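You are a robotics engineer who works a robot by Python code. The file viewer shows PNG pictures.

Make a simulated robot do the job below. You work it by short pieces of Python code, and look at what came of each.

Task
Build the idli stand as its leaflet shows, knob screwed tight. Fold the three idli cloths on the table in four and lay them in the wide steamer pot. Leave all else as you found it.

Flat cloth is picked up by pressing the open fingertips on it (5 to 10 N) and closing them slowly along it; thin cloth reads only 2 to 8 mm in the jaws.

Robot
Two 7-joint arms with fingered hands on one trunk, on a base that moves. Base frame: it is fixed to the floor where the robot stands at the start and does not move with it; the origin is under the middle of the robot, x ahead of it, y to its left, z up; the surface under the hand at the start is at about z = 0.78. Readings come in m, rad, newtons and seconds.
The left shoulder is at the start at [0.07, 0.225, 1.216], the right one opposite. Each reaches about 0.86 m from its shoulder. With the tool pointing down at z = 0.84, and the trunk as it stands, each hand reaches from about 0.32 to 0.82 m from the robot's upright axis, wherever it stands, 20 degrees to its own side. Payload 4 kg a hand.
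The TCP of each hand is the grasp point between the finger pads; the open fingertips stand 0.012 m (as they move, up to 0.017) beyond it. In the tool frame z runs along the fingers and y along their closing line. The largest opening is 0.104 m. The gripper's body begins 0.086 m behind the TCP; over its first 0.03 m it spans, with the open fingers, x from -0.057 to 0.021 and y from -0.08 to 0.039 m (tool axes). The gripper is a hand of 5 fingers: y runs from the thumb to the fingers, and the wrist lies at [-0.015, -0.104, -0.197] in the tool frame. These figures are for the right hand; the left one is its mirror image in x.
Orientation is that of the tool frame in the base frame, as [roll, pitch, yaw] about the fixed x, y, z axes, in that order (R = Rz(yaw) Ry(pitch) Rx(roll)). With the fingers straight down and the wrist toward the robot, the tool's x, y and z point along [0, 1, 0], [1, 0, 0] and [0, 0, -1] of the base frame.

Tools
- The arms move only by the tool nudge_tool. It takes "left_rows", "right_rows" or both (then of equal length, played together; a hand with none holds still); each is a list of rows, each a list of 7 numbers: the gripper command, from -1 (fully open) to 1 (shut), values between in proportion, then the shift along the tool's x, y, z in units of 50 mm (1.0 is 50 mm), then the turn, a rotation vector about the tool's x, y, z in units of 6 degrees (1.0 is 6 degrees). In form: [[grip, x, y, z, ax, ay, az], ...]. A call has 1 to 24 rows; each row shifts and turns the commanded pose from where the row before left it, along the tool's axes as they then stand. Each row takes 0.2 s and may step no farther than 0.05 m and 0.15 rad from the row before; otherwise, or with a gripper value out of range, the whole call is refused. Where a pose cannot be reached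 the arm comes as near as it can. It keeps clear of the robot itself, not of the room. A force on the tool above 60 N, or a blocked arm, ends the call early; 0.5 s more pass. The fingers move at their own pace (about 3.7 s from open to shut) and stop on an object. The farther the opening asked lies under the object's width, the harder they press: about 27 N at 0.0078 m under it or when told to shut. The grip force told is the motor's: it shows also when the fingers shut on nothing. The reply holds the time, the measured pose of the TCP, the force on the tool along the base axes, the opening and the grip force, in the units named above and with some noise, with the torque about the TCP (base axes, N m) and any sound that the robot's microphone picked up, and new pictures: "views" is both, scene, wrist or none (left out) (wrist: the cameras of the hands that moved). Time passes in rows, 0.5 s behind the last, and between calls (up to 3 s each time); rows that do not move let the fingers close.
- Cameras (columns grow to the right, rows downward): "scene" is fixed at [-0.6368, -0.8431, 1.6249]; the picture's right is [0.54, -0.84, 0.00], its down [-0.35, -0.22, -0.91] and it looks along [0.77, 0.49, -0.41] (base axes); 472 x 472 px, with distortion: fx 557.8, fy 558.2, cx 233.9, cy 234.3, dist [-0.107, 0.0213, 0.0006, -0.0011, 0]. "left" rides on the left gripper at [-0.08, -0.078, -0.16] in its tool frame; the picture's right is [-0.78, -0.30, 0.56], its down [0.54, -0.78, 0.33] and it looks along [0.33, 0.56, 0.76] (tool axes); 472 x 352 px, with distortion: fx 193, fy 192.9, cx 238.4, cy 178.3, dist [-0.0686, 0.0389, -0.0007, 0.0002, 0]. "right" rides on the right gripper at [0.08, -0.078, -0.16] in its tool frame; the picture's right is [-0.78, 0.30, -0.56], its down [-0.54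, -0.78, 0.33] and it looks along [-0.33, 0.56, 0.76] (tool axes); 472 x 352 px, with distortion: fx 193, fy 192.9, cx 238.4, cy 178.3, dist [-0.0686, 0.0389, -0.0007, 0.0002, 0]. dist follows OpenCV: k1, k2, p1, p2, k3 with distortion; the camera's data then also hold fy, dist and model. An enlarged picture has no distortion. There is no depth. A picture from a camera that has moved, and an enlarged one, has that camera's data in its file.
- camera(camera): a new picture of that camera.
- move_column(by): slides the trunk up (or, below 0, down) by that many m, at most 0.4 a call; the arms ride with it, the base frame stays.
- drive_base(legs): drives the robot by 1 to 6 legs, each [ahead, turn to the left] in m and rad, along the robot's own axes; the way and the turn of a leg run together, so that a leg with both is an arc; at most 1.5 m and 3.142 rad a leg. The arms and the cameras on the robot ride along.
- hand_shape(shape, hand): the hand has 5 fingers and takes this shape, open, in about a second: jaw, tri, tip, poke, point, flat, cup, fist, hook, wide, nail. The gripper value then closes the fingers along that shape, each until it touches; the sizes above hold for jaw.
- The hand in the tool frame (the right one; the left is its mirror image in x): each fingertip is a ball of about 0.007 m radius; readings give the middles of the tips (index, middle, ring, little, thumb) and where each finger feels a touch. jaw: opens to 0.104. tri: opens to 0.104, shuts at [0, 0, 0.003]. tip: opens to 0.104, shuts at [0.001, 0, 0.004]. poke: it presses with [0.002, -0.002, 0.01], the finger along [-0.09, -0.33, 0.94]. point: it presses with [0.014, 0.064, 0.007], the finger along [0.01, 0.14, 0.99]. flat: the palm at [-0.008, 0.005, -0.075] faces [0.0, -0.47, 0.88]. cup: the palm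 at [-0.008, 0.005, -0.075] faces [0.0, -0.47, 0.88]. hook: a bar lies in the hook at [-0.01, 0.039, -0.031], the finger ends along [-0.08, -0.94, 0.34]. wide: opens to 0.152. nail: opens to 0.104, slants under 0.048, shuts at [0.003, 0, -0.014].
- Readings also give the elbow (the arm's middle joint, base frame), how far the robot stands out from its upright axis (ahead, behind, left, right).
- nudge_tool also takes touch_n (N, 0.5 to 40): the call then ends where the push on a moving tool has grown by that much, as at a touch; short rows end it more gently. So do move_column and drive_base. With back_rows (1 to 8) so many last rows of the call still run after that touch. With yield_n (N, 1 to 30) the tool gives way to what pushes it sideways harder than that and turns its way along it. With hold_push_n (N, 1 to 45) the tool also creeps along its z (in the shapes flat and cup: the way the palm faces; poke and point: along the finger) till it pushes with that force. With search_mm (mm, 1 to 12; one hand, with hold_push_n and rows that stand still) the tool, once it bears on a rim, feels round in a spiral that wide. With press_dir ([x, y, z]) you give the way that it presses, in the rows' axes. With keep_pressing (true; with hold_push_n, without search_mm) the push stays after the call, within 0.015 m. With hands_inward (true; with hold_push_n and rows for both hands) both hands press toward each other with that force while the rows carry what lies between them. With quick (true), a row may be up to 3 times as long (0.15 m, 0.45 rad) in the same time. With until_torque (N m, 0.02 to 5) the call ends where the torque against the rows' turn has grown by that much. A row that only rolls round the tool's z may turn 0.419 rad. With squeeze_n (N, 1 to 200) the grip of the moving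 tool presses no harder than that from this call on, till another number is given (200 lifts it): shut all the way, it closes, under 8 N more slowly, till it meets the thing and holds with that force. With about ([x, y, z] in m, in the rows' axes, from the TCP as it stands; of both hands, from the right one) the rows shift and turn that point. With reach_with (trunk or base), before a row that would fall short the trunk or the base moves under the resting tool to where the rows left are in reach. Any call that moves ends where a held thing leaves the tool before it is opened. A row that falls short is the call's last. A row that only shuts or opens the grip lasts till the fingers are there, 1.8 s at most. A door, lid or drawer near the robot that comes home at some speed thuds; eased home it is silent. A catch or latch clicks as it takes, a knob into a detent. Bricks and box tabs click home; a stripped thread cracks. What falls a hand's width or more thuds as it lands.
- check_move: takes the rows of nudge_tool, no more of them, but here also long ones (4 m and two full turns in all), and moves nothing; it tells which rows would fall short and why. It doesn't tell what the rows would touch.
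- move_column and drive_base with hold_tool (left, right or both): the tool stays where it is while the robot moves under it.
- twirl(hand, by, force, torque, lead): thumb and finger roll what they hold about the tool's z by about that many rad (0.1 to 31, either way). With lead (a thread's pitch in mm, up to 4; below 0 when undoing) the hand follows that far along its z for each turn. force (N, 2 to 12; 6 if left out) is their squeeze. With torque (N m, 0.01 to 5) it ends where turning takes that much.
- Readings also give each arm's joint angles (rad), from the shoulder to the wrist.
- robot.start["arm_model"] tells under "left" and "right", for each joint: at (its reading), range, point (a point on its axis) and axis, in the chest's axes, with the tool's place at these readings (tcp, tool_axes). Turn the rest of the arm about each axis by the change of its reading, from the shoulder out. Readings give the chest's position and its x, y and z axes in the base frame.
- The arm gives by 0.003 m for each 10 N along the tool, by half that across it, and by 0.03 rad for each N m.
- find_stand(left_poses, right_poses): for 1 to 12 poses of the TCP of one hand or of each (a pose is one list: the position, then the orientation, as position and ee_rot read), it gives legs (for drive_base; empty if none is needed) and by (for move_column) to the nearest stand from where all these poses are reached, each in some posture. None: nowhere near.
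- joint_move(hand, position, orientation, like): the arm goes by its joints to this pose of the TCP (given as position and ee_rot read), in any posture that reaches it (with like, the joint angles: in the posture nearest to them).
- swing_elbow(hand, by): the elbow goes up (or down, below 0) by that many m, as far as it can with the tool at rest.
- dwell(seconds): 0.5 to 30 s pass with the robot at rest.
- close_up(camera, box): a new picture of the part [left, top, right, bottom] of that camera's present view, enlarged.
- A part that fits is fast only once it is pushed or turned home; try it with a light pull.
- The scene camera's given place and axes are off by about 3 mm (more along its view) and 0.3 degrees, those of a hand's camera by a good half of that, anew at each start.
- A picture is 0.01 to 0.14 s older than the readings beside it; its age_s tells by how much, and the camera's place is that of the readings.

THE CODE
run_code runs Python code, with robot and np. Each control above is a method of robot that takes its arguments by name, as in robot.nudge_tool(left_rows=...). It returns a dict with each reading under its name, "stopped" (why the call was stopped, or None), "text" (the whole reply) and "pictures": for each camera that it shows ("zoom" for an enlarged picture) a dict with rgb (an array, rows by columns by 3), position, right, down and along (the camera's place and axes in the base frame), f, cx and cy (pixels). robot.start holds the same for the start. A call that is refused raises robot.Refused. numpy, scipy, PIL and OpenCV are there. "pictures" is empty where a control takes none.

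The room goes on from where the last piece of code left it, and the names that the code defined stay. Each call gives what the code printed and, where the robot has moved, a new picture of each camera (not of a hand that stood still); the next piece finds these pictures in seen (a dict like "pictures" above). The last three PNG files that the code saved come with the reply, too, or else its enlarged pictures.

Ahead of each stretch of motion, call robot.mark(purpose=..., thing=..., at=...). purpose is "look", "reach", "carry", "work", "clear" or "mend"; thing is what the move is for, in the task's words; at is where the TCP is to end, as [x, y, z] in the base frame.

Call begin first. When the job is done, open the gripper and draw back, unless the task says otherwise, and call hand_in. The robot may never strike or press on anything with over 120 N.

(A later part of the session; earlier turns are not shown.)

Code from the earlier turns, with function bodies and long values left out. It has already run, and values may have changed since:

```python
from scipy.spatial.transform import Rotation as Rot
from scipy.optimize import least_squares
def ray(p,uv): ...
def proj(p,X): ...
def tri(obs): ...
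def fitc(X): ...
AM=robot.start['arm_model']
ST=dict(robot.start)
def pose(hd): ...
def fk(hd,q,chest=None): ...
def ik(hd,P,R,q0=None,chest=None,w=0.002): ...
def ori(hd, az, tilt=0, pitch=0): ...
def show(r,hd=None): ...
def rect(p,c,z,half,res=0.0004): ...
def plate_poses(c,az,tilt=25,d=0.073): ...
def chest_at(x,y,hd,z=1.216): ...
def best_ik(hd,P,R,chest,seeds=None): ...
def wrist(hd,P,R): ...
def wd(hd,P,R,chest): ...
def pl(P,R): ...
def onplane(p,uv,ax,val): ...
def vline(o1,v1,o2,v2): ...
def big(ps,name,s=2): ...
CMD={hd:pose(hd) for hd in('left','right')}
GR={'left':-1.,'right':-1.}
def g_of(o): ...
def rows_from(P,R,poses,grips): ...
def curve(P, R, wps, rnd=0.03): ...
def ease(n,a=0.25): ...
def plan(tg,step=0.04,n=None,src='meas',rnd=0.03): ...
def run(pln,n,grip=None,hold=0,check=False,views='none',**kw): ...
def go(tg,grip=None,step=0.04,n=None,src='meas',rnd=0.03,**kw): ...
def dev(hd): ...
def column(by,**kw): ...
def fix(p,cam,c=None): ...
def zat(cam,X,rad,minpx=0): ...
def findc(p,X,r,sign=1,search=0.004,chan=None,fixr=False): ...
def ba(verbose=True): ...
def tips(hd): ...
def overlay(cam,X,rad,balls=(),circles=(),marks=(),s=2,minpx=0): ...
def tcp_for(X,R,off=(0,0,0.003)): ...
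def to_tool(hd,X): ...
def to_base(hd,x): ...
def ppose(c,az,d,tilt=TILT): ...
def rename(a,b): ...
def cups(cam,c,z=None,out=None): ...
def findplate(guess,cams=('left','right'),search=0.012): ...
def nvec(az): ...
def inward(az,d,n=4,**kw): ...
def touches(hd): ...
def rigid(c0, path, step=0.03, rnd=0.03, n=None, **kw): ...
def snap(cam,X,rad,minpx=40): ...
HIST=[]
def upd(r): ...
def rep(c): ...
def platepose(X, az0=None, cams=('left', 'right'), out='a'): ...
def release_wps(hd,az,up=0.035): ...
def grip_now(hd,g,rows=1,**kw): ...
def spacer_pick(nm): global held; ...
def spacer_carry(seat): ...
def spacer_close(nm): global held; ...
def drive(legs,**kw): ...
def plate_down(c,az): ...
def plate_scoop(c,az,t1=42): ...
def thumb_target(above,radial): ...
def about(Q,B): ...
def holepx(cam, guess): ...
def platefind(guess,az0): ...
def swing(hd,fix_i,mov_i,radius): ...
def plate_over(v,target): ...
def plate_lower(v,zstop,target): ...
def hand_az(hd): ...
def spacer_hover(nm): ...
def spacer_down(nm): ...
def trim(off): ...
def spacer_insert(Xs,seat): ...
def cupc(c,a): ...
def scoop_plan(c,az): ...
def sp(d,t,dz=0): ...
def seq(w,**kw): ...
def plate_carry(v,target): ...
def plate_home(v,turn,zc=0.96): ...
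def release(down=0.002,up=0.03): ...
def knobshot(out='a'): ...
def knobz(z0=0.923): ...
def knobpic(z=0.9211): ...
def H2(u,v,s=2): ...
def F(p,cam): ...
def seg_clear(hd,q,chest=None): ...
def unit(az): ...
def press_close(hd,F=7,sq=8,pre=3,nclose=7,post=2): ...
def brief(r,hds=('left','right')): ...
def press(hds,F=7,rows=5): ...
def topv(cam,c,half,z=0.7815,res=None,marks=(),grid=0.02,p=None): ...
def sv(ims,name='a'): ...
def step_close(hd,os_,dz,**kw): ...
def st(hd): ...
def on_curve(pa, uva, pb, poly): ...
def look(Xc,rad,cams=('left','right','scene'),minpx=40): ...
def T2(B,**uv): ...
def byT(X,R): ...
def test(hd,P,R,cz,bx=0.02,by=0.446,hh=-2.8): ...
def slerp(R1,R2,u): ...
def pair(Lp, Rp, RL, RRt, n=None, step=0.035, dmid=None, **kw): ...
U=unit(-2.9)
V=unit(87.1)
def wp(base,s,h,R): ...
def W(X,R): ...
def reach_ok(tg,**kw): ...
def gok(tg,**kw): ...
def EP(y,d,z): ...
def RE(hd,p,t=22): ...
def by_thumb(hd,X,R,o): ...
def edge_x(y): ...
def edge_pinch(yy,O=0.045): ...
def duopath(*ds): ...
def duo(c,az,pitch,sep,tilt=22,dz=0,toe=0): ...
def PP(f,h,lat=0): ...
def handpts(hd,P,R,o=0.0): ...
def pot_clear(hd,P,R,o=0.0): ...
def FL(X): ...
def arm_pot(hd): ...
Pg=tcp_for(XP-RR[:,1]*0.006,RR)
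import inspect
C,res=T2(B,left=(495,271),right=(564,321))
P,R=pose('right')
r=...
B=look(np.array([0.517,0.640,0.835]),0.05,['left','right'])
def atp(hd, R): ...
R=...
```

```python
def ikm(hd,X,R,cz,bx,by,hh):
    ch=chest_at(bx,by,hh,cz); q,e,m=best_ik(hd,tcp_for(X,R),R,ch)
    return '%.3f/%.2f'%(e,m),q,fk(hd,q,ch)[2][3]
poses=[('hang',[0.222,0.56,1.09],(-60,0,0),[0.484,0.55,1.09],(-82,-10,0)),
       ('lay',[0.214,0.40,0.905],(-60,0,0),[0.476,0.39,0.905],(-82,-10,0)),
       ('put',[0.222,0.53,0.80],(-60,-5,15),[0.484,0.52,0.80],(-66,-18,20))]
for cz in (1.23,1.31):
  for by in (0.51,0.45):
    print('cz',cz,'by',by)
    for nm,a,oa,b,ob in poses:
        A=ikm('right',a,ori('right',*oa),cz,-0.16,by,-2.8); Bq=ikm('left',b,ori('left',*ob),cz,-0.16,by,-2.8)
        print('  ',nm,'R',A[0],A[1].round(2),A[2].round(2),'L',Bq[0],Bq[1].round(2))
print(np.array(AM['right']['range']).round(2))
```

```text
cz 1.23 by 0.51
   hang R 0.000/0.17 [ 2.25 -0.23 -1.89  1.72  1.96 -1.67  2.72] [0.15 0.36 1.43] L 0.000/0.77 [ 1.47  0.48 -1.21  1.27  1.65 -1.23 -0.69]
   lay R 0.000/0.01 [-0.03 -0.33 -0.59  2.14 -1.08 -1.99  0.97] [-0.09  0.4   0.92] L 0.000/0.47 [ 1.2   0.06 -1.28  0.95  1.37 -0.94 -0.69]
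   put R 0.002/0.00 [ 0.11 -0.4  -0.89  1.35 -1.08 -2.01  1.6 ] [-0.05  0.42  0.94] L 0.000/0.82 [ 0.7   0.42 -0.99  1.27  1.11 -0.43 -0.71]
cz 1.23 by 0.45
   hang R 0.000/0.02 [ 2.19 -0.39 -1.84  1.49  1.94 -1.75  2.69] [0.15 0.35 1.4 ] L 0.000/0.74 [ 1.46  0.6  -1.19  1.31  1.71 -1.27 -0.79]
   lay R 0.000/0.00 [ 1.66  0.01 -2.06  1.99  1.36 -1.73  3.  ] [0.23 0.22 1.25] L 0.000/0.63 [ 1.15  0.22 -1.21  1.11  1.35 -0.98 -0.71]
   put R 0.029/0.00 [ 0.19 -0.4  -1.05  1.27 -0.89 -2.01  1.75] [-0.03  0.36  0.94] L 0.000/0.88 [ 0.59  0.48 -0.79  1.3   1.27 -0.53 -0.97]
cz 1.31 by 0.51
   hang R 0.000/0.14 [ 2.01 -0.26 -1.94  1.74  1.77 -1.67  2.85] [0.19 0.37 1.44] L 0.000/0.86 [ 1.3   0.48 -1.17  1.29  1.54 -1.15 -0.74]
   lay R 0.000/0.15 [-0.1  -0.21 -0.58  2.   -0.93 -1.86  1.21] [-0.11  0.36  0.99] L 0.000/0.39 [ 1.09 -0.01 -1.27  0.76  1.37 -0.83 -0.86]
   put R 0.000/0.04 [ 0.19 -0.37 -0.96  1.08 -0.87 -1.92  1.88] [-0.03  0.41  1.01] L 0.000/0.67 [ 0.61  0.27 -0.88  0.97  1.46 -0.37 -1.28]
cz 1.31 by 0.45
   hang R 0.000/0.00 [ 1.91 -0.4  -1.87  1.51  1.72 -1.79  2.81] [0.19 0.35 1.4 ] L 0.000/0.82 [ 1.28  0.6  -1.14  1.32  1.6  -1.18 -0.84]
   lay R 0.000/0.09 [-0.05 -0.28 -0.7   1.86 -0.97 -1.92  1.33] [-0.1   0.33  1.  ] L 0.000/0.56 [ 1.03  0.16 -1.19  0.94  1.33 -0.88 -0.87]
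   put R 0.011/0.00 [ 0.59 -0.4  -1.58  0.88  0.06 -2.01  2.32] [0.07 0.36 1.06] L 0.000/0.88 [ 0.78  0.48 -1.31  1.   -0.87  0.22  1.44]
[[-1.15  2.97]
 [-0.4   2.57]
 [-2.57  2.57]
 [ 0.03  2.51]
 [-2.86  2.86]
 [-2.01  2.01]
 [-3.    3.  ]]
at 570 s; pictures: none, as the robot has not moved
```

```python
poses=[('hang',[0.222,0.39,1.09],(-45,15,0),[0.484,0.38,1.09],(-75,-10,0)),
       ('lay',[0.230,0.55,0.905],(-45,20,0),[0.492,0.54,0.905],(-75,-10,0)),
       ('put',[0.222,0.41,0.80],(-40,25,0),[0.484,0.40,0.80],(-65,-15,-5))]
for cz,bx,by,hh in [(1.27,-0.16,0.52,-3),(1.27,-0.16,0.54,-20),(1.31,-0.16,0.54,-20),(1.27,-0.16,0.56,-30),(1.23,-0.16,0.56,-30),(1.27,-0.2,0.58,-35)]:
    print('cz',cz,bx,by,hh)
    for nm,a,oa,b,ob in poses:
        A=ikm('right',a,ori('right',*oa),cz,bx,by,hh); Bq=ikm('left',b,ori('left',*ob),cz,bx,by,hh)
        print('  ',nm,'R',A[0],A[1].round(2),A[2].round(2),'L',Bq[0],Bq[1].round(2),Bq[2].round(2))
    for hd,y in (('left',0.527),('right',0.426)):
        for d in (-0.045,):
            R=RE(hd,55); P=by_thumb(hd,EP(y,d,0.757),R,0.045); ch=chest_at(bx,by,hh,cz); q,e,m=best_ik(hd,P,R,ch)
            print('   edge',hd,'%.3f/%.2f'%(e,m),q.round(2),fk(hd,q,ch)[2][3].round(2))
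print({k:v for k,v in ST.items() if 'stand' in k or 'robot' in k})
```

```text
cz 1.27 -0.16 0.52 -3
   hang R 0.000/0.01 [ 2.02  0.51 -1.93  2.51  1.22 -1.68  2.79] [0.16 0.13 1.39] L 0.000/0.45 [ 1.48  0.05 -1.33  1.    1.44 -1.06 -0.4 ] [0.25 0.72 1.25]
   lay R 0.000/0.23 [-0.02 -0.17 -0.92  1.98 -0.8  -1.72  1.47] [-0.09  0.36  0.95] L 0.000/0.76 [ 1.03  0.36 -1.11  1.15  1.29 -0.95 -0.74] [0.2  0.83 1.12]
   put R 0.000/0.45 [-0.22  0.31 -0.68  2.06 -0.51 -1.22  1.61] [-0.16  0.21  0.96] L 0.000/0.26 [ 1.02 -0.14 -1.35  0.59  0.99 -0.67 -0.41] [0.2  0.66 1.1 ]
   edge left 0.000/0.83 [-0.15  0.43 -1.06  1.52  1.13  0.93 -0.65] [-0.11  0.86  0.96]
   edge right 0.000/0.93 [-0.19  0.53 -1.    1.56  1.09  0.92 -0.56] [-0.16  0.14  0.98]
cz 1.27 -0.16 0.54 -20
   hang R 0.000/0.20 [ 1.92  0.32 -1.83  2.31  1.13 -1.59  2.55] [0.08 0.12 1.38] L 0.000/0.88 [ 1.42  0.48 -1.27  1.37  1.31 -1.11 -0.15] [0.31 0.75 1.23]
   lay R 0.000/0.20 [ 0.11 -0.2  -1.11  1.85 -0.64 -1.7   1.47] [-0.1   0.37  0.95] L 0.000/1.04 [ 0.85  0.77 -0.97  1.48  1.22 -0.92 -0.52] [0.24 0.87 1.11]
   put R 0.000/0.59 [ 0.01  0.27 -0.9   1.93 -0.37 -1.19  1.51] [-0.18  0.23  0.95] L 0.000/0.70 [ 0.88  0.3  -1.16  1.07  0.7  -0.82 -0.09] [0.25 0.72 1.07]
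   edge left 0.000/0.84 [-0.31  0.45 -0.94  1.57  1.19  1.13 -0.7 ] [-0.05  0.88  0.98]
   edge right 0.000/0.85 [-0.02  0.45 -1.1   1.48  0.92  0.71 -0.4 ] [-0.21  0.18  0.97]
cz 1.31 -0.16 0.54 -20
   hang R 0.000/0.21 [ 1.76  0.31 -1.84  2.31  0.97 -1.65  2.55] [0.1  0.12 1.37] L 0.000/0.88 [ 1.33  0.48 -1.24  1.37  1.24 -1.07 -0.16] [0.31 0.75 1.24]
   lay R 0.000/0.25 [ 0.11 -0.15 -1.13  1.78 -0.62 -1.61  1.56] [-0.11  0.35  0.99] L 0.000/1.11 [ 0.76  0.72 -0.92  1.4   1.18 -0.88 -0.59] [0.23 0.86 1.13]
   put R 0.000/0.67 [ 0.01  0.27 -0.92  1.8  -0.41 -1.08  1.58] [-0.18  0.23  0.99] L 0.000/0.64 [ 0.84  0.24 -1.16  0.93  0.7  -0.71 -0.14] [0.24 0.7  1.1 ]
   edge left 0.000/0.69 [-0.38  0.29 -0.73  1.37  0.92  1.04 -0.49] [-0.09  0.84  1.01]
   edge right 0.000/0.78 [-0.    0.38 -1.11  1.28  0.8   0.79 -0.26] [-0.2  0.2  1. ]
cz 1.27 -0.16 0.56 -30
   hang R 0.000/0.31 [ 1.86  0.23 -1.77  2.21  1.07 -1.54  2.38] [0.03 0.12 1.36] L 0.000/0.89 [ 1.4   0.71 -1.26  1.53  1.28 -1.12 -0.04] [0.34 0.76 1.23]
   lay R 0.000/0.19 [ 0.2  -0.21 -1.22  1.8  -0.51 -1.67  1.47] [-0.11  0.37  0.96] L 0.000/0.89 [ 0.7   1.   -0.87  1.62  1.21 -0.85 -0.4 ] [0.26 0.89 1.13]
   put R 0.000/0.64 [ 0.16  0.24 -1.03  1.84 -0.27 -1.15  1.47] [-0.19  0.25  0.95] L 0.000/0.89 [ 0.77  0.49 -1.04  1.24  0.62 -0.87  0.02] [0.27 0.73 1.06]
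   edge left 0.000/0.63 [-0.26  0.51 -1.07  1.58 -1.77 -1.38  2.37] [0.03 0.88 0.98]
   edge right 0.000/0.79 [ 0.06  0.39 -1.13  1.41  0.72  0.6  -0.2 ] [-0.24  0.22  0.96]
cz 1.23 -0.16 0.56 -30
   hang R 0.000/0.32 [ 1.99  0.24 -1.74  2.19  1.21 -1.49  2.35] [0.02 0.13 1.36] L 0.000/0.85 [ 1.51  0.71 -1.29  1.51  1.35 -1.16 -0.04] [0.34 0.76 1.22]
   lay R 0.000/0.14 [ 0.22 -0.27 -1.2   1.86 -0.52 -1.77  1.4 ] [-0.09  0.38  0.93] L 0.000/0.84 [ 0.8   1.05 -0.92  1.68  1.25 -0.9  -0.35] [0.27 0.89 1.11]
   put R 0.000/0.57 [ 0.18  0.23 -1.02  1.95 -0.23 -1.27  1.42] [-0.18  0.24  0.91] L 0.000/0.94 [ 0.84  0.54 -1.08  1.34  0.67 -0.95  0.07] [0.28 0.74 1.04]
   edge left 0.000/0.65 [-0.3   0.56 -1.04  1.75 -1.76 -1.35  2.26] [0.03 0.9  0.95]
   edge right 0.000/0.85 [ 0.04  0.45 -1.1   1.59  0.85  0.5  -0.35] [-0.26  0.21  0.93]
cz 1.27 -0.2 0.58 -35
   hang R 0.000/0.51 [ 1.77  0.17 -1.72  2.01  1.02 -1.48  2.17] [-0.03  0.14  1.33] L 0.000/0.89 [ 1.39  0.75 -1.21  1.4   1.3  -1.12 -0.14] [0.31 0.75 1.23]
   lay R 0.000/0.19 [ 0.52 -0.21 -1.36  1.66 -0.19 -1.66  1.67] [-0.09  0.33  1.  ] L 0.000/1.02 [ 0.67  1.01 -0.79  1.5   1.26 -0.86 -0.48] [0.25 0.87 1.13]
   put R 0.000/0.58 [ 0.37  0.18 -1.15  1.67 -0.13 -1.1   1.5 ] [-0.19  0.25  0.97] L 0.000/0.91 [ 0.8   0.51 -0.98  1.1   0.69 -0.82 -0.07] [0.25 0.72 1.07]
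   edge left 0.000/0.62 [-0.26  0.51 -0.96  1.57 -1.73 -1.35  2.38] [0.02 0.88 0.98]
   edge right 0.000/0.69 [ 0.2   0.29 -1.16  1.27  0.61  0.56 -0.03] [-0.26  0.25  0.96]
{'robot x, y, heading': [0.0195, 0.5114, 0.012], 'stands out': [0.61, 0.27, 0.47, 0.31]}
at 570 s; pictures: none, as the robot has not moved
```

```python
robot.mark(purpose='carry',thing='white idli cloth (to the free table front)',at=[0.35,0.49,0.92])
r=drive([[-0.185,-0.36]]); r=column(0.08); brief(r); print([ST[k] for k in ST if 'chest' in k])
Lp,Rp=pose('left')[0],pose('right')[0]
B=look((Lp+Rp)/2-np.array([0,0,0.08]),0.25,['right','scene'])
```

```text
base [-0.1652, 0.5432, -0.347] None
left [0.3822 0.4557 1.1788] F [-0.2, 0.2, -0.3] open 0.0 ff 10.1 el [0.281, 0.797, 1.197] None
right [0.3488 0.4913 0.9174] F [-0.7, -0.3, 1.0] open 0.0 ff 9.7 el [-0.104, 0.309, 0.99] None
t 573.7 stop None clear 0.348 {}
[[-0.1622, 0.5416, 1.3128], [[0.9415, -0.3371, -0.0005], [0.3371, 0.9415, -0.0002], [0.0006, 0.0, 1.0]]]
{'right': True, 'scene': True}
at 576 s; pictures: scene, right, left, a.png, b.png
```

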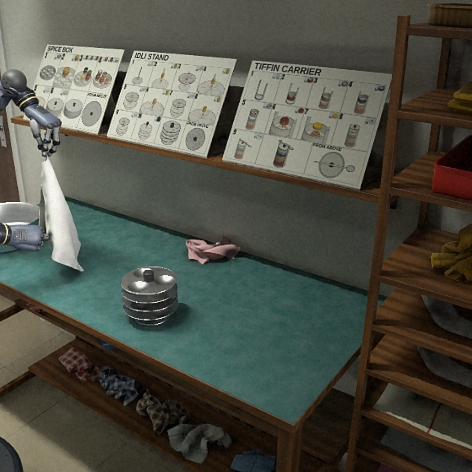

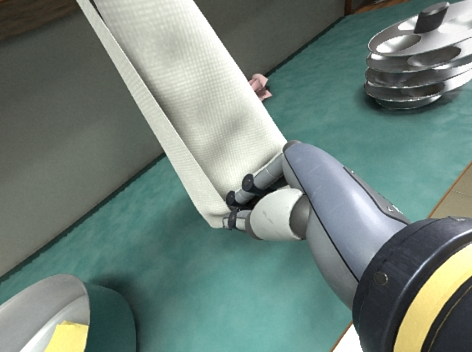

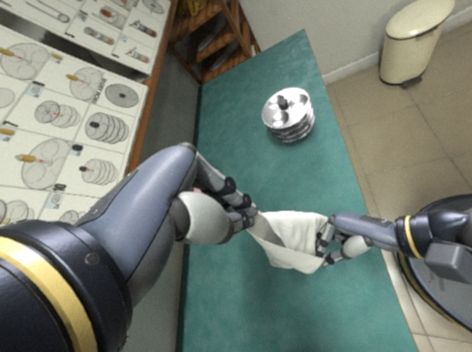

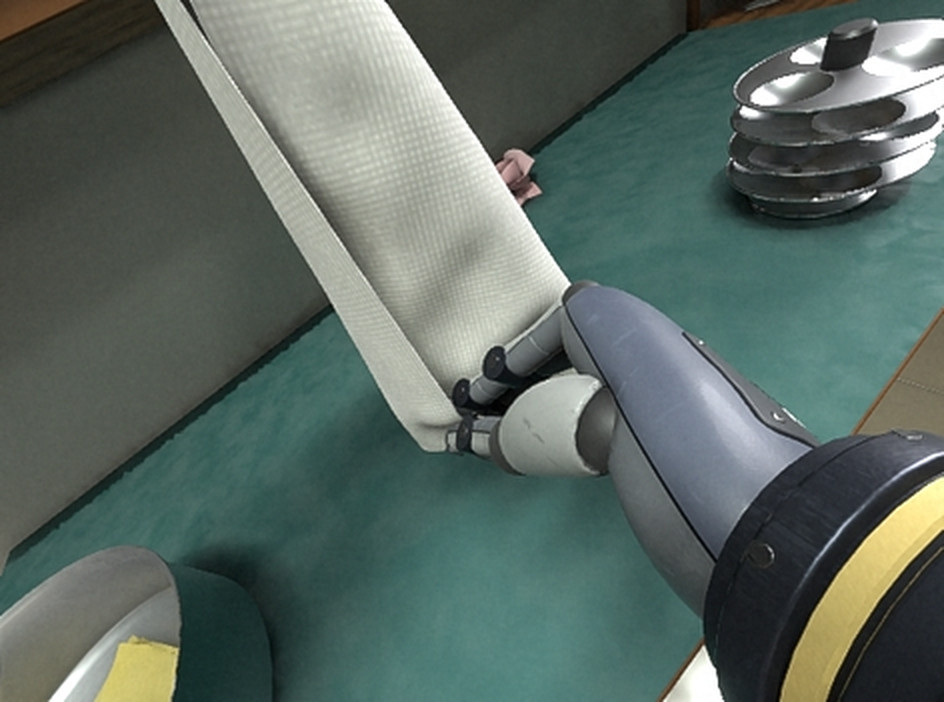

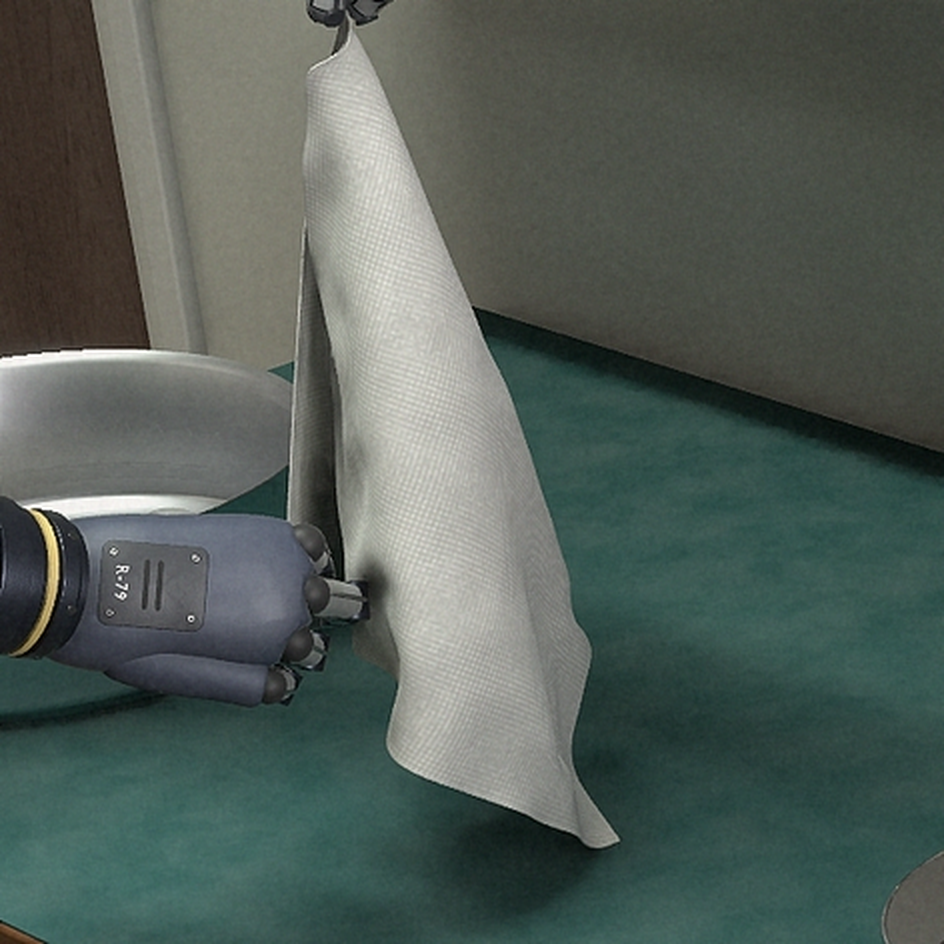

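```python
RLh=ori('left',-80,-5); RRh=ori('right',-50,15)
Xr=np.array([0.220,0.40,1.105]); Xl=Xr+0.258*U
pair(tcp_for(Xl,RLh),tcp_for(Xr,RRh),RLh,RRh,dmid=0.008,check=True)
print(ST['right_joint angles'],ST['left_joint angles'])
```

```text
every row is in reach
left fingertips at the last pose, as now bent (base frame): [[0.468, 0.386, 1.104], [0.487, 0.385, 1.105], [0.495, 0.394, 1.177], [0.506, 0.398, 1.182], [0.476, 0.392, 1.106]]
right fingertips at the last pose, as now bent (base frame): [[0.228, 0.405, 1.107], [0.216, 0.394, 1.101], [0.184, 0.377, 1.165], [0.173, 0.37, 1.166], [0.214, 0.407, 1.104]]
[0.162, -0.028, -0.983, 1.587, -0.824, -1.004, 2.304] [1.101, 0.564, -0.693, 1.742, 1.326, -1.562, -0.017]
at 577 s; pictures: scene
```

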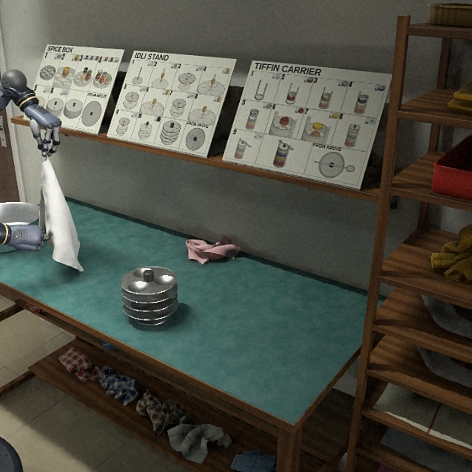

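```python
robot.mark(purpose='work',thing='white idli cloth (spread it between the hands)',at=[float(v) for v in Xr])
r=pair(tcp_for(Xl,RLh),tcp_for(Xr,RRh),RLh,RRh,dmid=0.008,step=0.03); brief(r); print(ST['right_joint angles'])
B=look((Xr+Xl)/2-np.array([0,0,0.13]),0.22,['left','right','scene'])
```

```text
left [0.4765 0.3862 1.1094] F [0.1, -1.0, -0.7] open 0.0 ff 2.4 el [0.288, 0.726, 1.197] None
right [0.2183 0.3994 1.1091] F [1.1, -2.2, 0.0] open 0.0 ff 10.3 el [0.103, 0.129, 1.273] None
t 580.4 stop None clear 0.335 {}
[1.442, 0.286, -1.534, 2.276, 0.866, -2.016, 2.438]
{'left': True, 'right': True, 'scene': True}
at 584 s; pictures: scene, right, left, a.png, b.png
```

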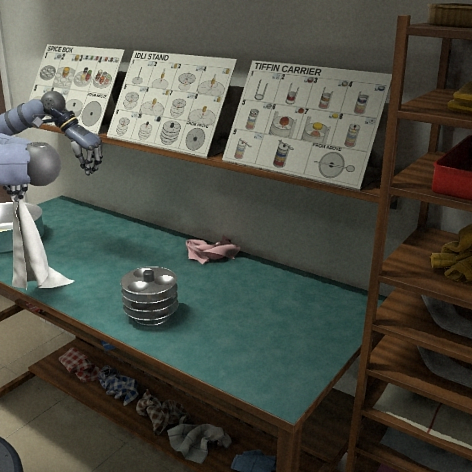

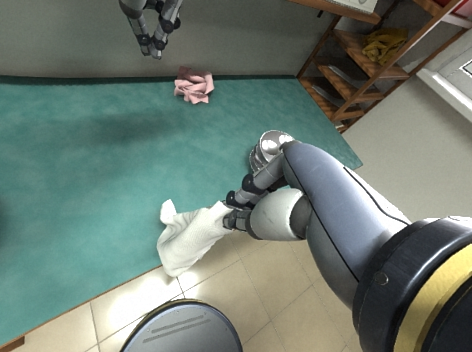

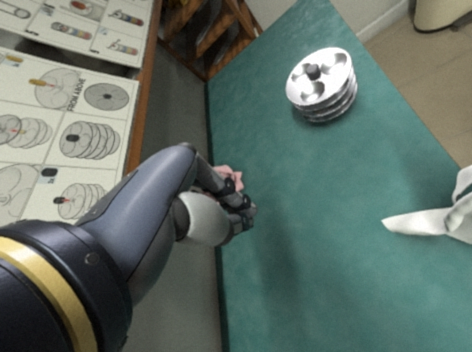

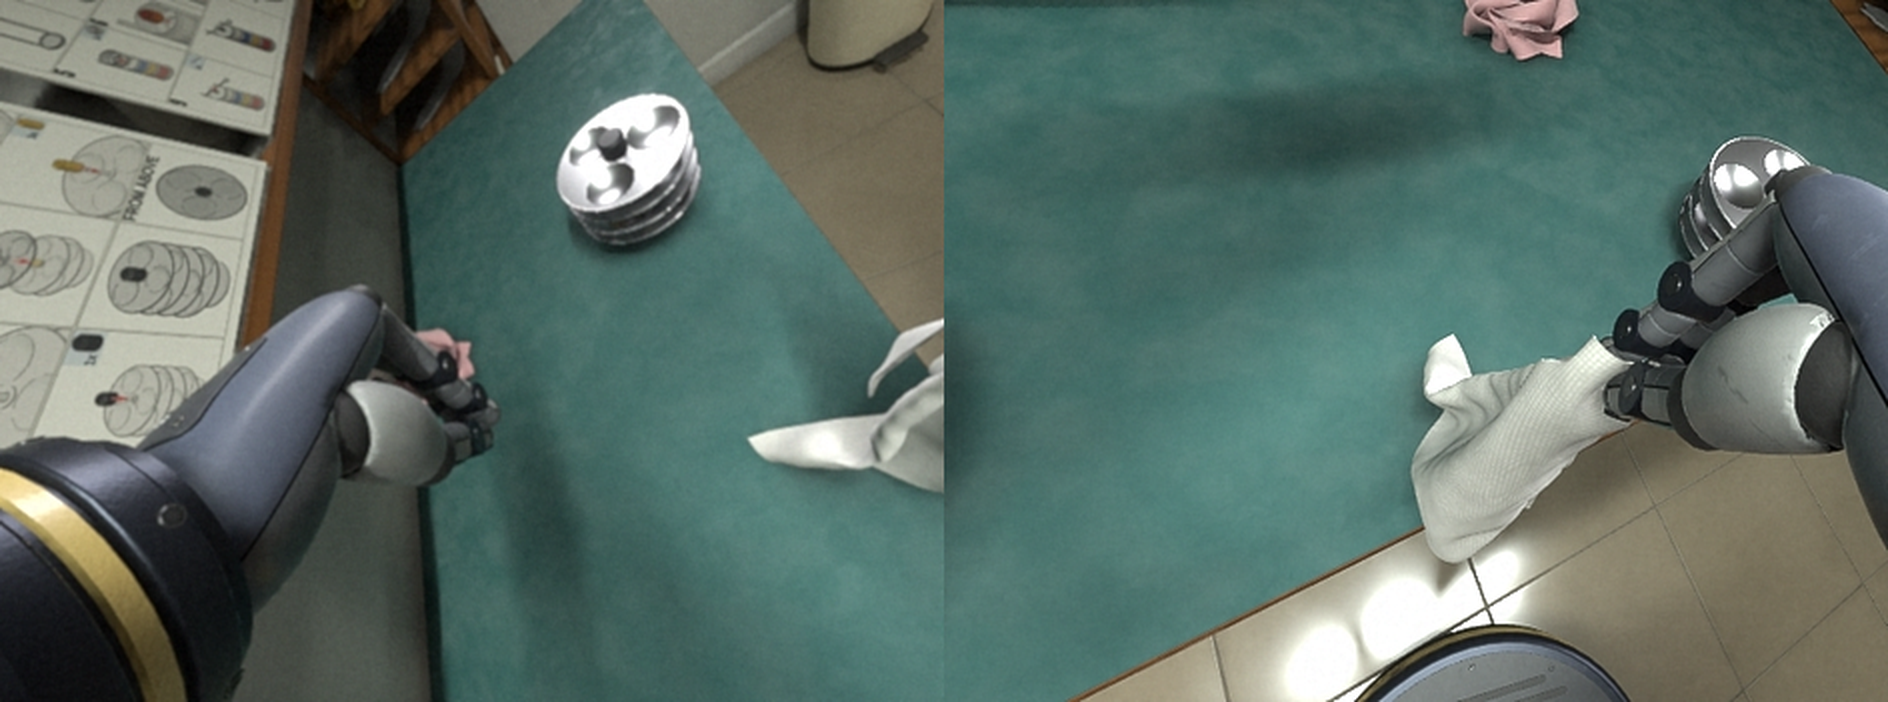

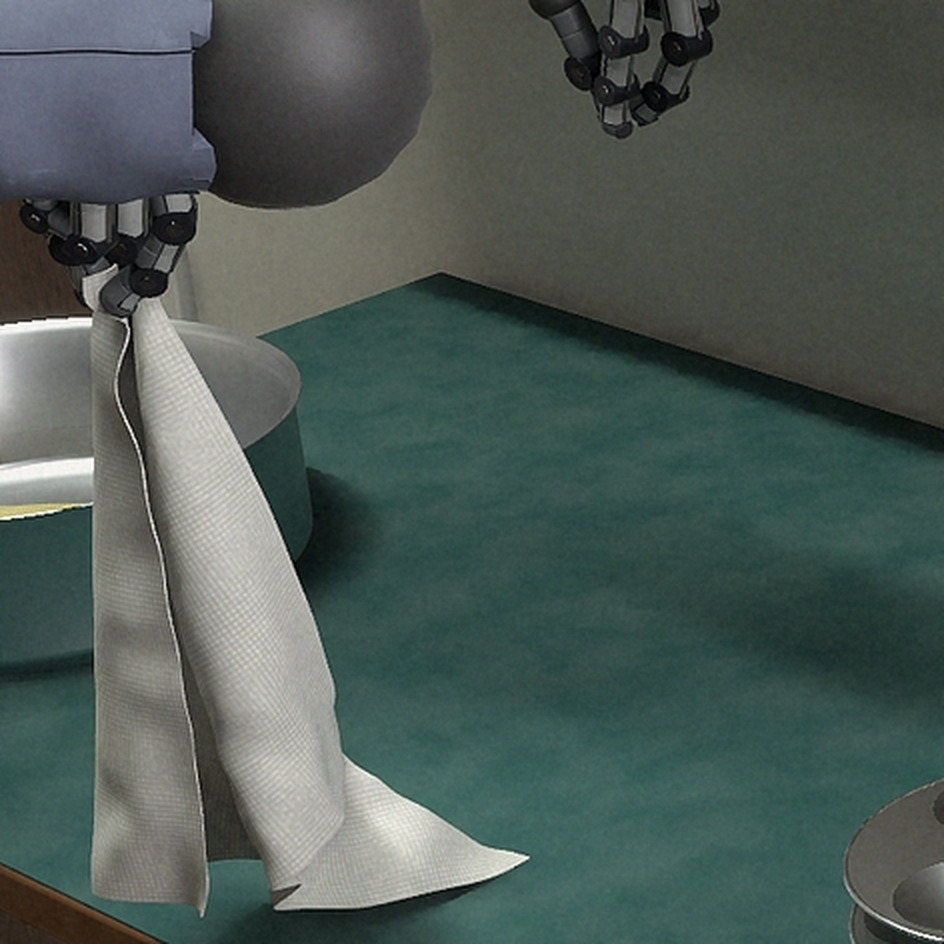

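```python
B=look(np.array([0.25,0.39,0.83]),0.11,['left','right','scene'])
```

```text
{'left': False, 'right': True, 'scene': True}
at 588 s; pictures: a.png, b.png
```

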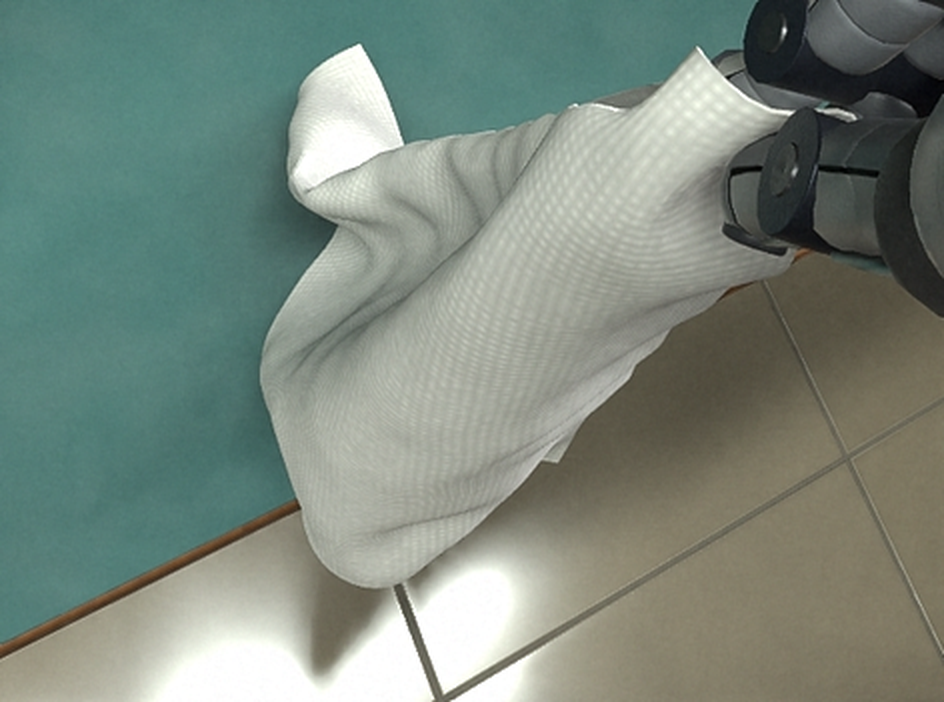

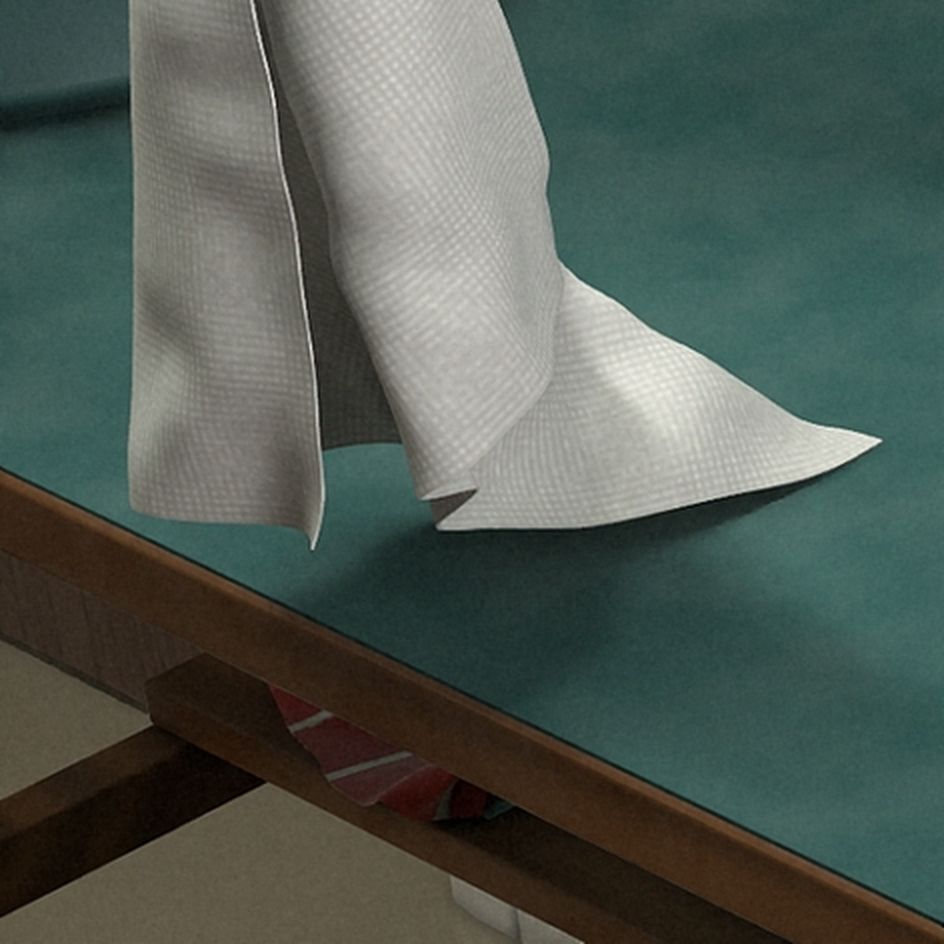

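```python
print(T2(B,scene=(313,549),right=(558,462)))
tg={'right':[W([0.235,0.40,1.185],ori('right',-30,10)),W([0.25,0.40,1.195],ori('right',30,0)),W([0.25,0.40,1.195],ori('right',90,-10))],
    'left':[W([0.40,0.47,0.97],ori('left',-65,40))]}
pln,n=plan(tg,0.035); print(n)
for hd in tg:
    q=np.array(ST[hd+'_joint angles'])
    for P,R in pln[hd][2][::4]+pln[hd][2][-1:]:
        q,e1,e2=ik(hd,P,R,q); print(hd,P.round(3),q.round(2),round(e1,4),round(e2,3),fk(hd,q)[2][3].round(2))
print(reach_ok(tg,step=0.035))
```

```text
(array([0.2017, 0.3945, 0.8277]), [[-4.7, 1.4], [0.3, -3.7]])
30
right [0.219 0.399 1.115] [ 1.46  0.29 -1.52  2.28  0.88 -2.    2.41] 0.0 0.0 [0.1  0.13 1.28]
right [0.229 0.399 1.161] [ 1.55  0.35 -1.42  2.26  0.99 -1.91  2.13] 0.0 0.0 [0.09 0.11 1.31]
right [0.238 0.4   1.19 ] [ 1.6   0.44 -1.35  2.24  1.06 -1.7   1.68] 0.0 0.0 [0.07 0.09 1.33]
right [0.244 0.4   1.194] [ 1.58  0.53 -1.32  2.2   1.14 -1.47  1.2 ] 0.0 0.0 [0.05 0.07 1.32]
right [0.25  0.4   1.198] [ 1.55  0.56 -1.27  2.11  1.31 -1.31  0.67] 0.0 0.0 [0.05 0.06 1.31]
right [0.25  0.4   1.198] [ 1.49  0.58 -1.21  2.04  1.49 -1.23  0.14] 0.0 0.0 [0.04 0.05 1.3 ]
right [0.25  0.4   1.198] [ 1.44  0.55 -1.15  1.95  1.67 -1.26 -0.35] 0.0 0.0 [0.05 0.06 1.28]
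right [0.249 0.4   1.198] [ 1.42  0.52 -1.13  1.88  1.77 -1.32 -0.6 ] 0.0 0.0 [0.05 0.07 1.28]
right [0.249 0.4   1.198] [ 1.42  0.52 -1.13  1.88  1.78 -1.33 -0.63] 0.0 0.0 [0.05 0.07 1.28]
left [0.476 0.387 1.108] [ 1.14  0.36 -0.82  1.29  1.16 -1.34 -0.4 ] 0.0 0.0 [0.29 0.73 1.2 ]
left [0.469 0.394 1.096] [ 1.11  0.37 -0.8   1.3   1.2  -1.34 -0.38] 0.0 0.0 [0.28 0.73 1.19]
left [0.458 0.407 1.075] [ 1.05  0.4  -0.77  1.3   1.26 -1.34 -0.36] 0.0 0.0 [0.28 0.75 1.17]
left [0.445 0.421 1.052] [ 0.97  0.43 -0.73  1.3   1.33 -1.34 -0.33] 0.0 0.0 [0.27 0.76 1.15]
left [0.433 0.436 1.029] [ 0.9   0.45 -0.69  1.28  1.4  -1.34 -0.32] 0.0 0.0 [0.26 0.77 1.14]
left [0.42  0.45  1.007] [ 0.83  0.47 -0.65  1.25  1.48 -1.33 -0.32] 0.0 0.0 [0.24 0.78 1.12]
left [0.409 0.463 0.986] [ 0.76  0.48 -0.61  1.22  1.54 -1.34 -0.32] 0.0 0.0 [0.23 0.79 1.11]
left [0.403 0.47  0.974] [ 0.73  0.49 -0.59  1.19  1.58 -1.34 -0.33] 0.0 0.0 [0.23 0.8  1.1 ]
left [0.402 0.471 0.972] [ 0.72  0.49 -0.59  1.19  1.59 -1.34 -0.33] 0.0 0.0 [0.22 0.8  1.1 ]
True
at 590 s; pictures: scene
```

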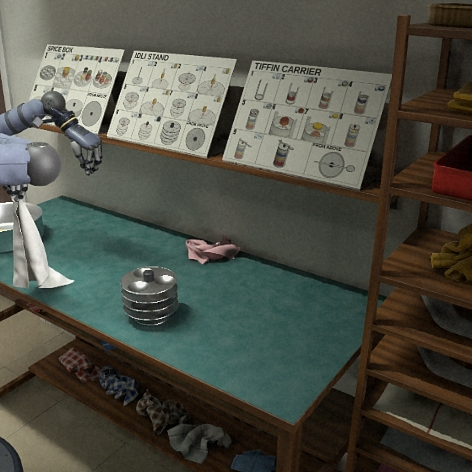

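```python
robot.mark(purpose='mend',thing='white idli cloth (turn its free corner to the left hand)',at=[0.25,0.40,1.198])
r=go(tg,grip={'left':g_of(0.03)},step=0.035); brief(r)
B=look(np.array([0.26,0.40,0.97]),0.2,['left','right','scene'])
```

```text
left [0.4019 0.4714 0.9718] F [-1.6, -0.2, 1.3] open 0.031 ff 0.2 el [0.223, 0.797, 1.101] None
right [0.25   0.4    1.1975] F [-0.5, -2.6, -2.2] open 0.0 ff 10.2 el [0.046, 0.058, 1.315] None
t 598.5 stop None clear 0.394 {}
{'left': True, 'right': True, 'scene': True}
at 599 s; pictures: scene, right, left, a.png, b.png
```

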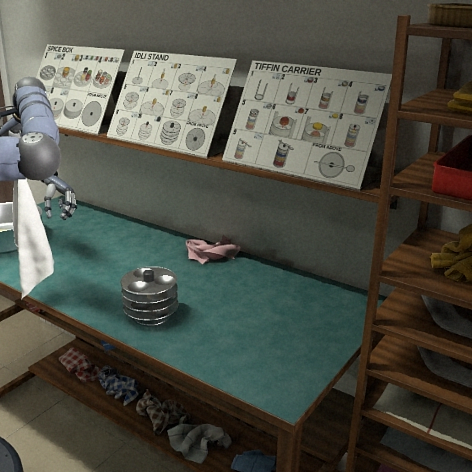

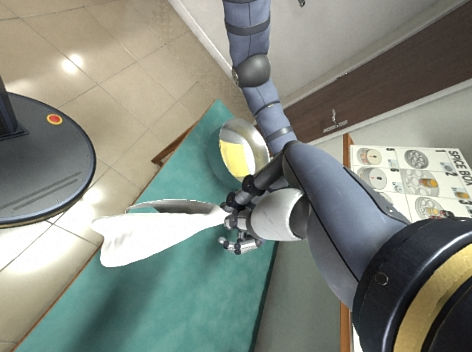

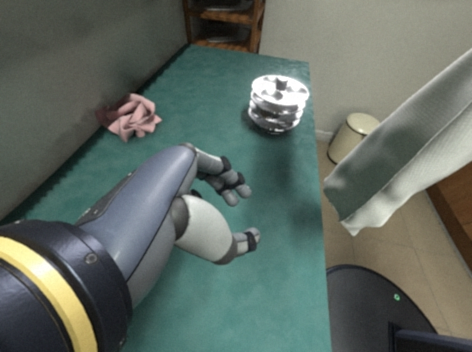

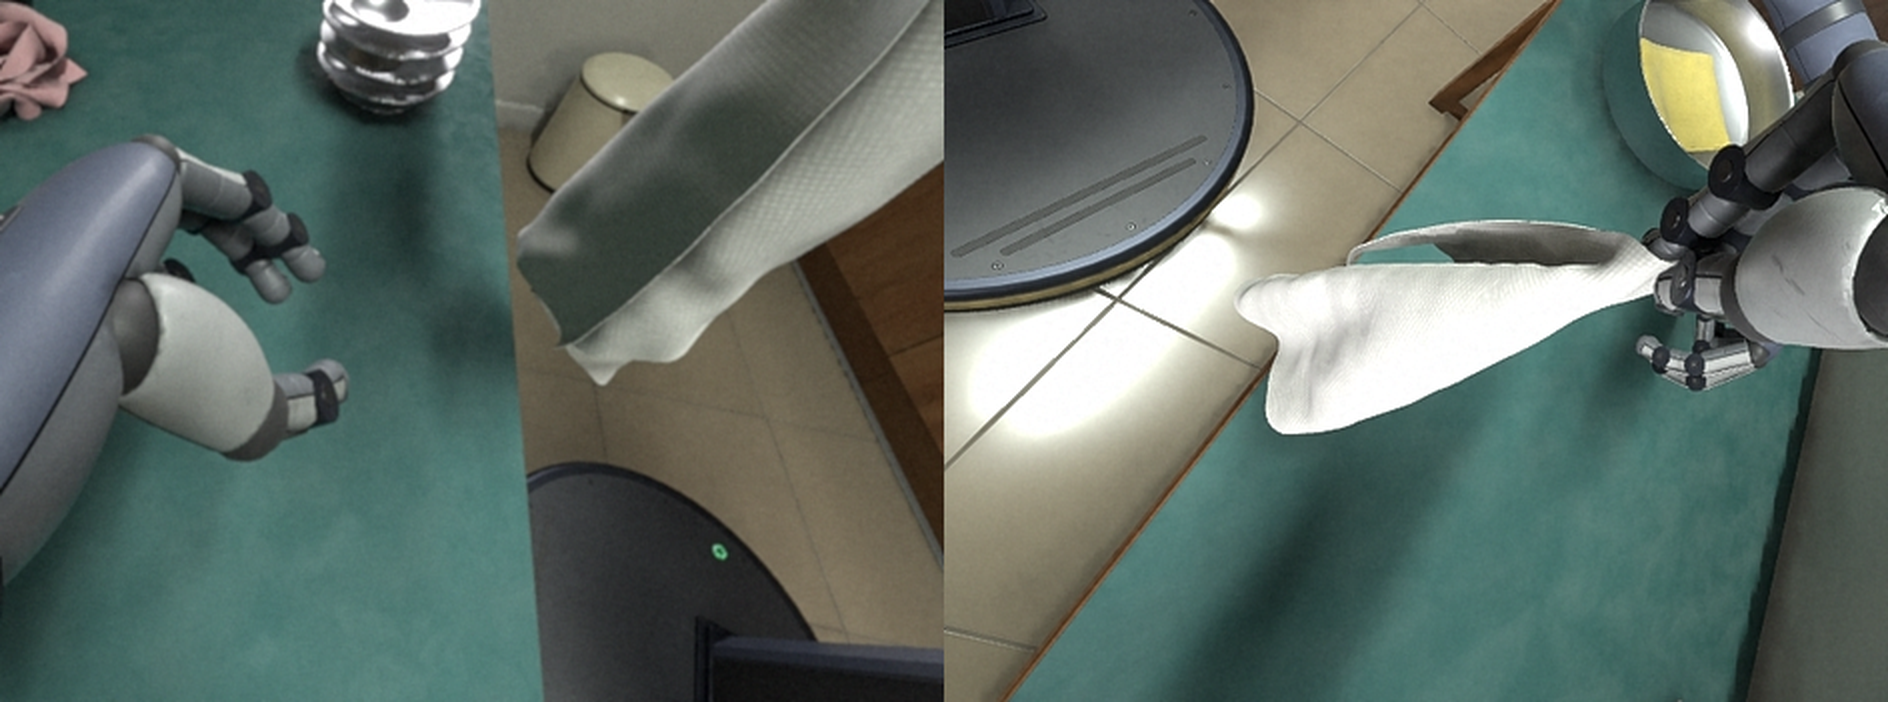

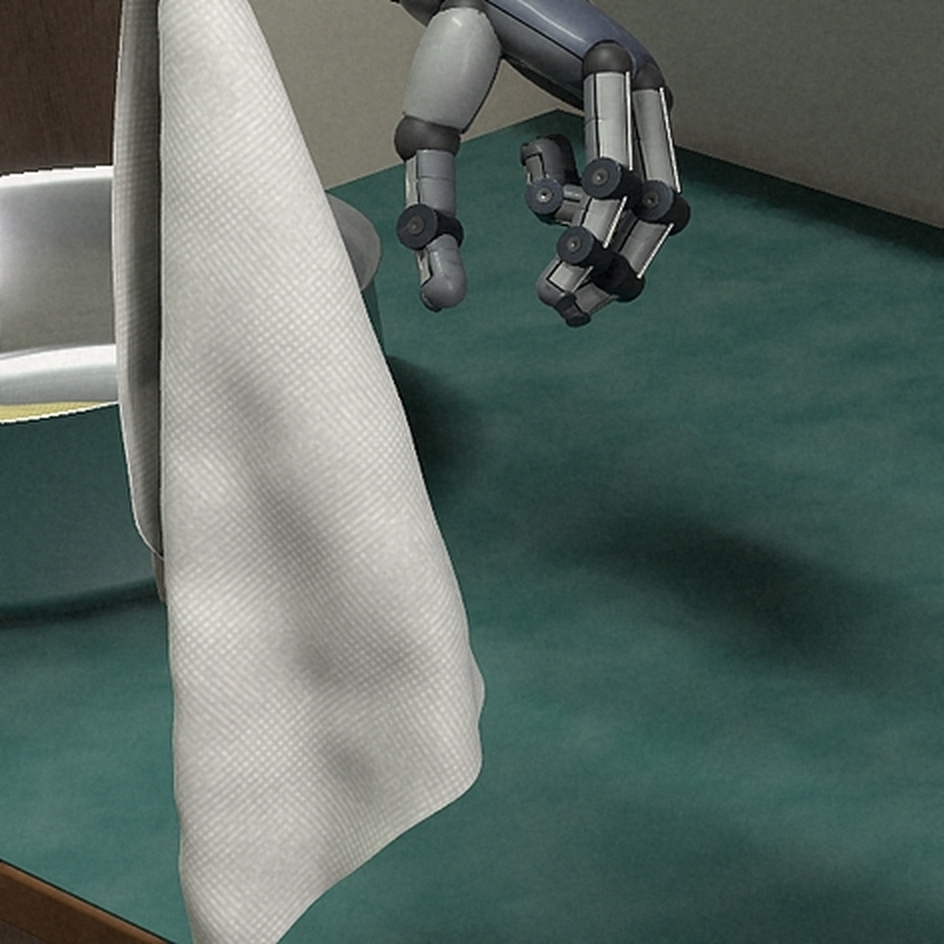

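```python
o,d=ray(B['left'],H2(555,346))
Pr=pose('right')[0]
for t in np.arange(0.2,0.36,0.01):
    X=o+t*d/np.linalg.norm(d); print(round(t,2),X.round(3),round(np.linalg.norm(X-Pr),3), 2*np.array(proj(B['scene'],X)).round(0),2*np.array(proj(B['right'],X)).round(0))
B2=look(np.array([0.27,0.41,0.93]),0.09,['left','right','scene'])
```

```text
0.2 [[0.316 0.474 0.99 ]] 0.23 [296. 314.] [638. 252.]
0.21 [[0.312 0.47  0.982]] 0.235 [298. 342.] [624. 254.]
0.22 [[0.307 0.466 0.974]] 0.24 [298. 370.] [610. 258.]
0.23 [[0.303 0.461 0.966]] 0.245 [300. 398.] [598. 262.]
0.24 [[0.298 0.457 0.959]] 0.25 [300. 426.] [584. 266.]
0.25 [[0.294 0.453 0.951]] 0.256 [302. 454.] [570. 268.]
0.26 [[0.289 0.448 0.943]] 0.262 [302. 484.] [556. 272.]
0.27 [[0.285 0.444 0.935]] 0.268 [304. 512.] [544. 276.]
0.28 [[0.28  0.44  0.927]] 0.275 [304. 540.] [530. 278.]
0.29 [[0.276 0.436 0.919]] 0.282 [306. 570.] [518. 282.]
0.3 [[0.271 0.431 0.912]] 0.288 [306. 598.] [504. 286.]
0.31 [[0.267 0.427 0.904]] 0.296 [308. 628.] [490. 288.]
0.32 [[0.262 0.423 0.896]] 0.303 [308. 656.] [478. 292.]
0.33 [[0.258 0.419 0.888]] 0.31 [310. 686.] [464. 294.]
0.34 [[0.253 0.414 0.88 ]] 0.318 [310. 714.] [452. 298.]
0.35 [[0.249 0.41  0.872]] 0.325 [312. 744.] [440. 302.]
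{'left': True, 'right': True, 'scene': True}
at 599 s; pictures: a.png, b.png
```

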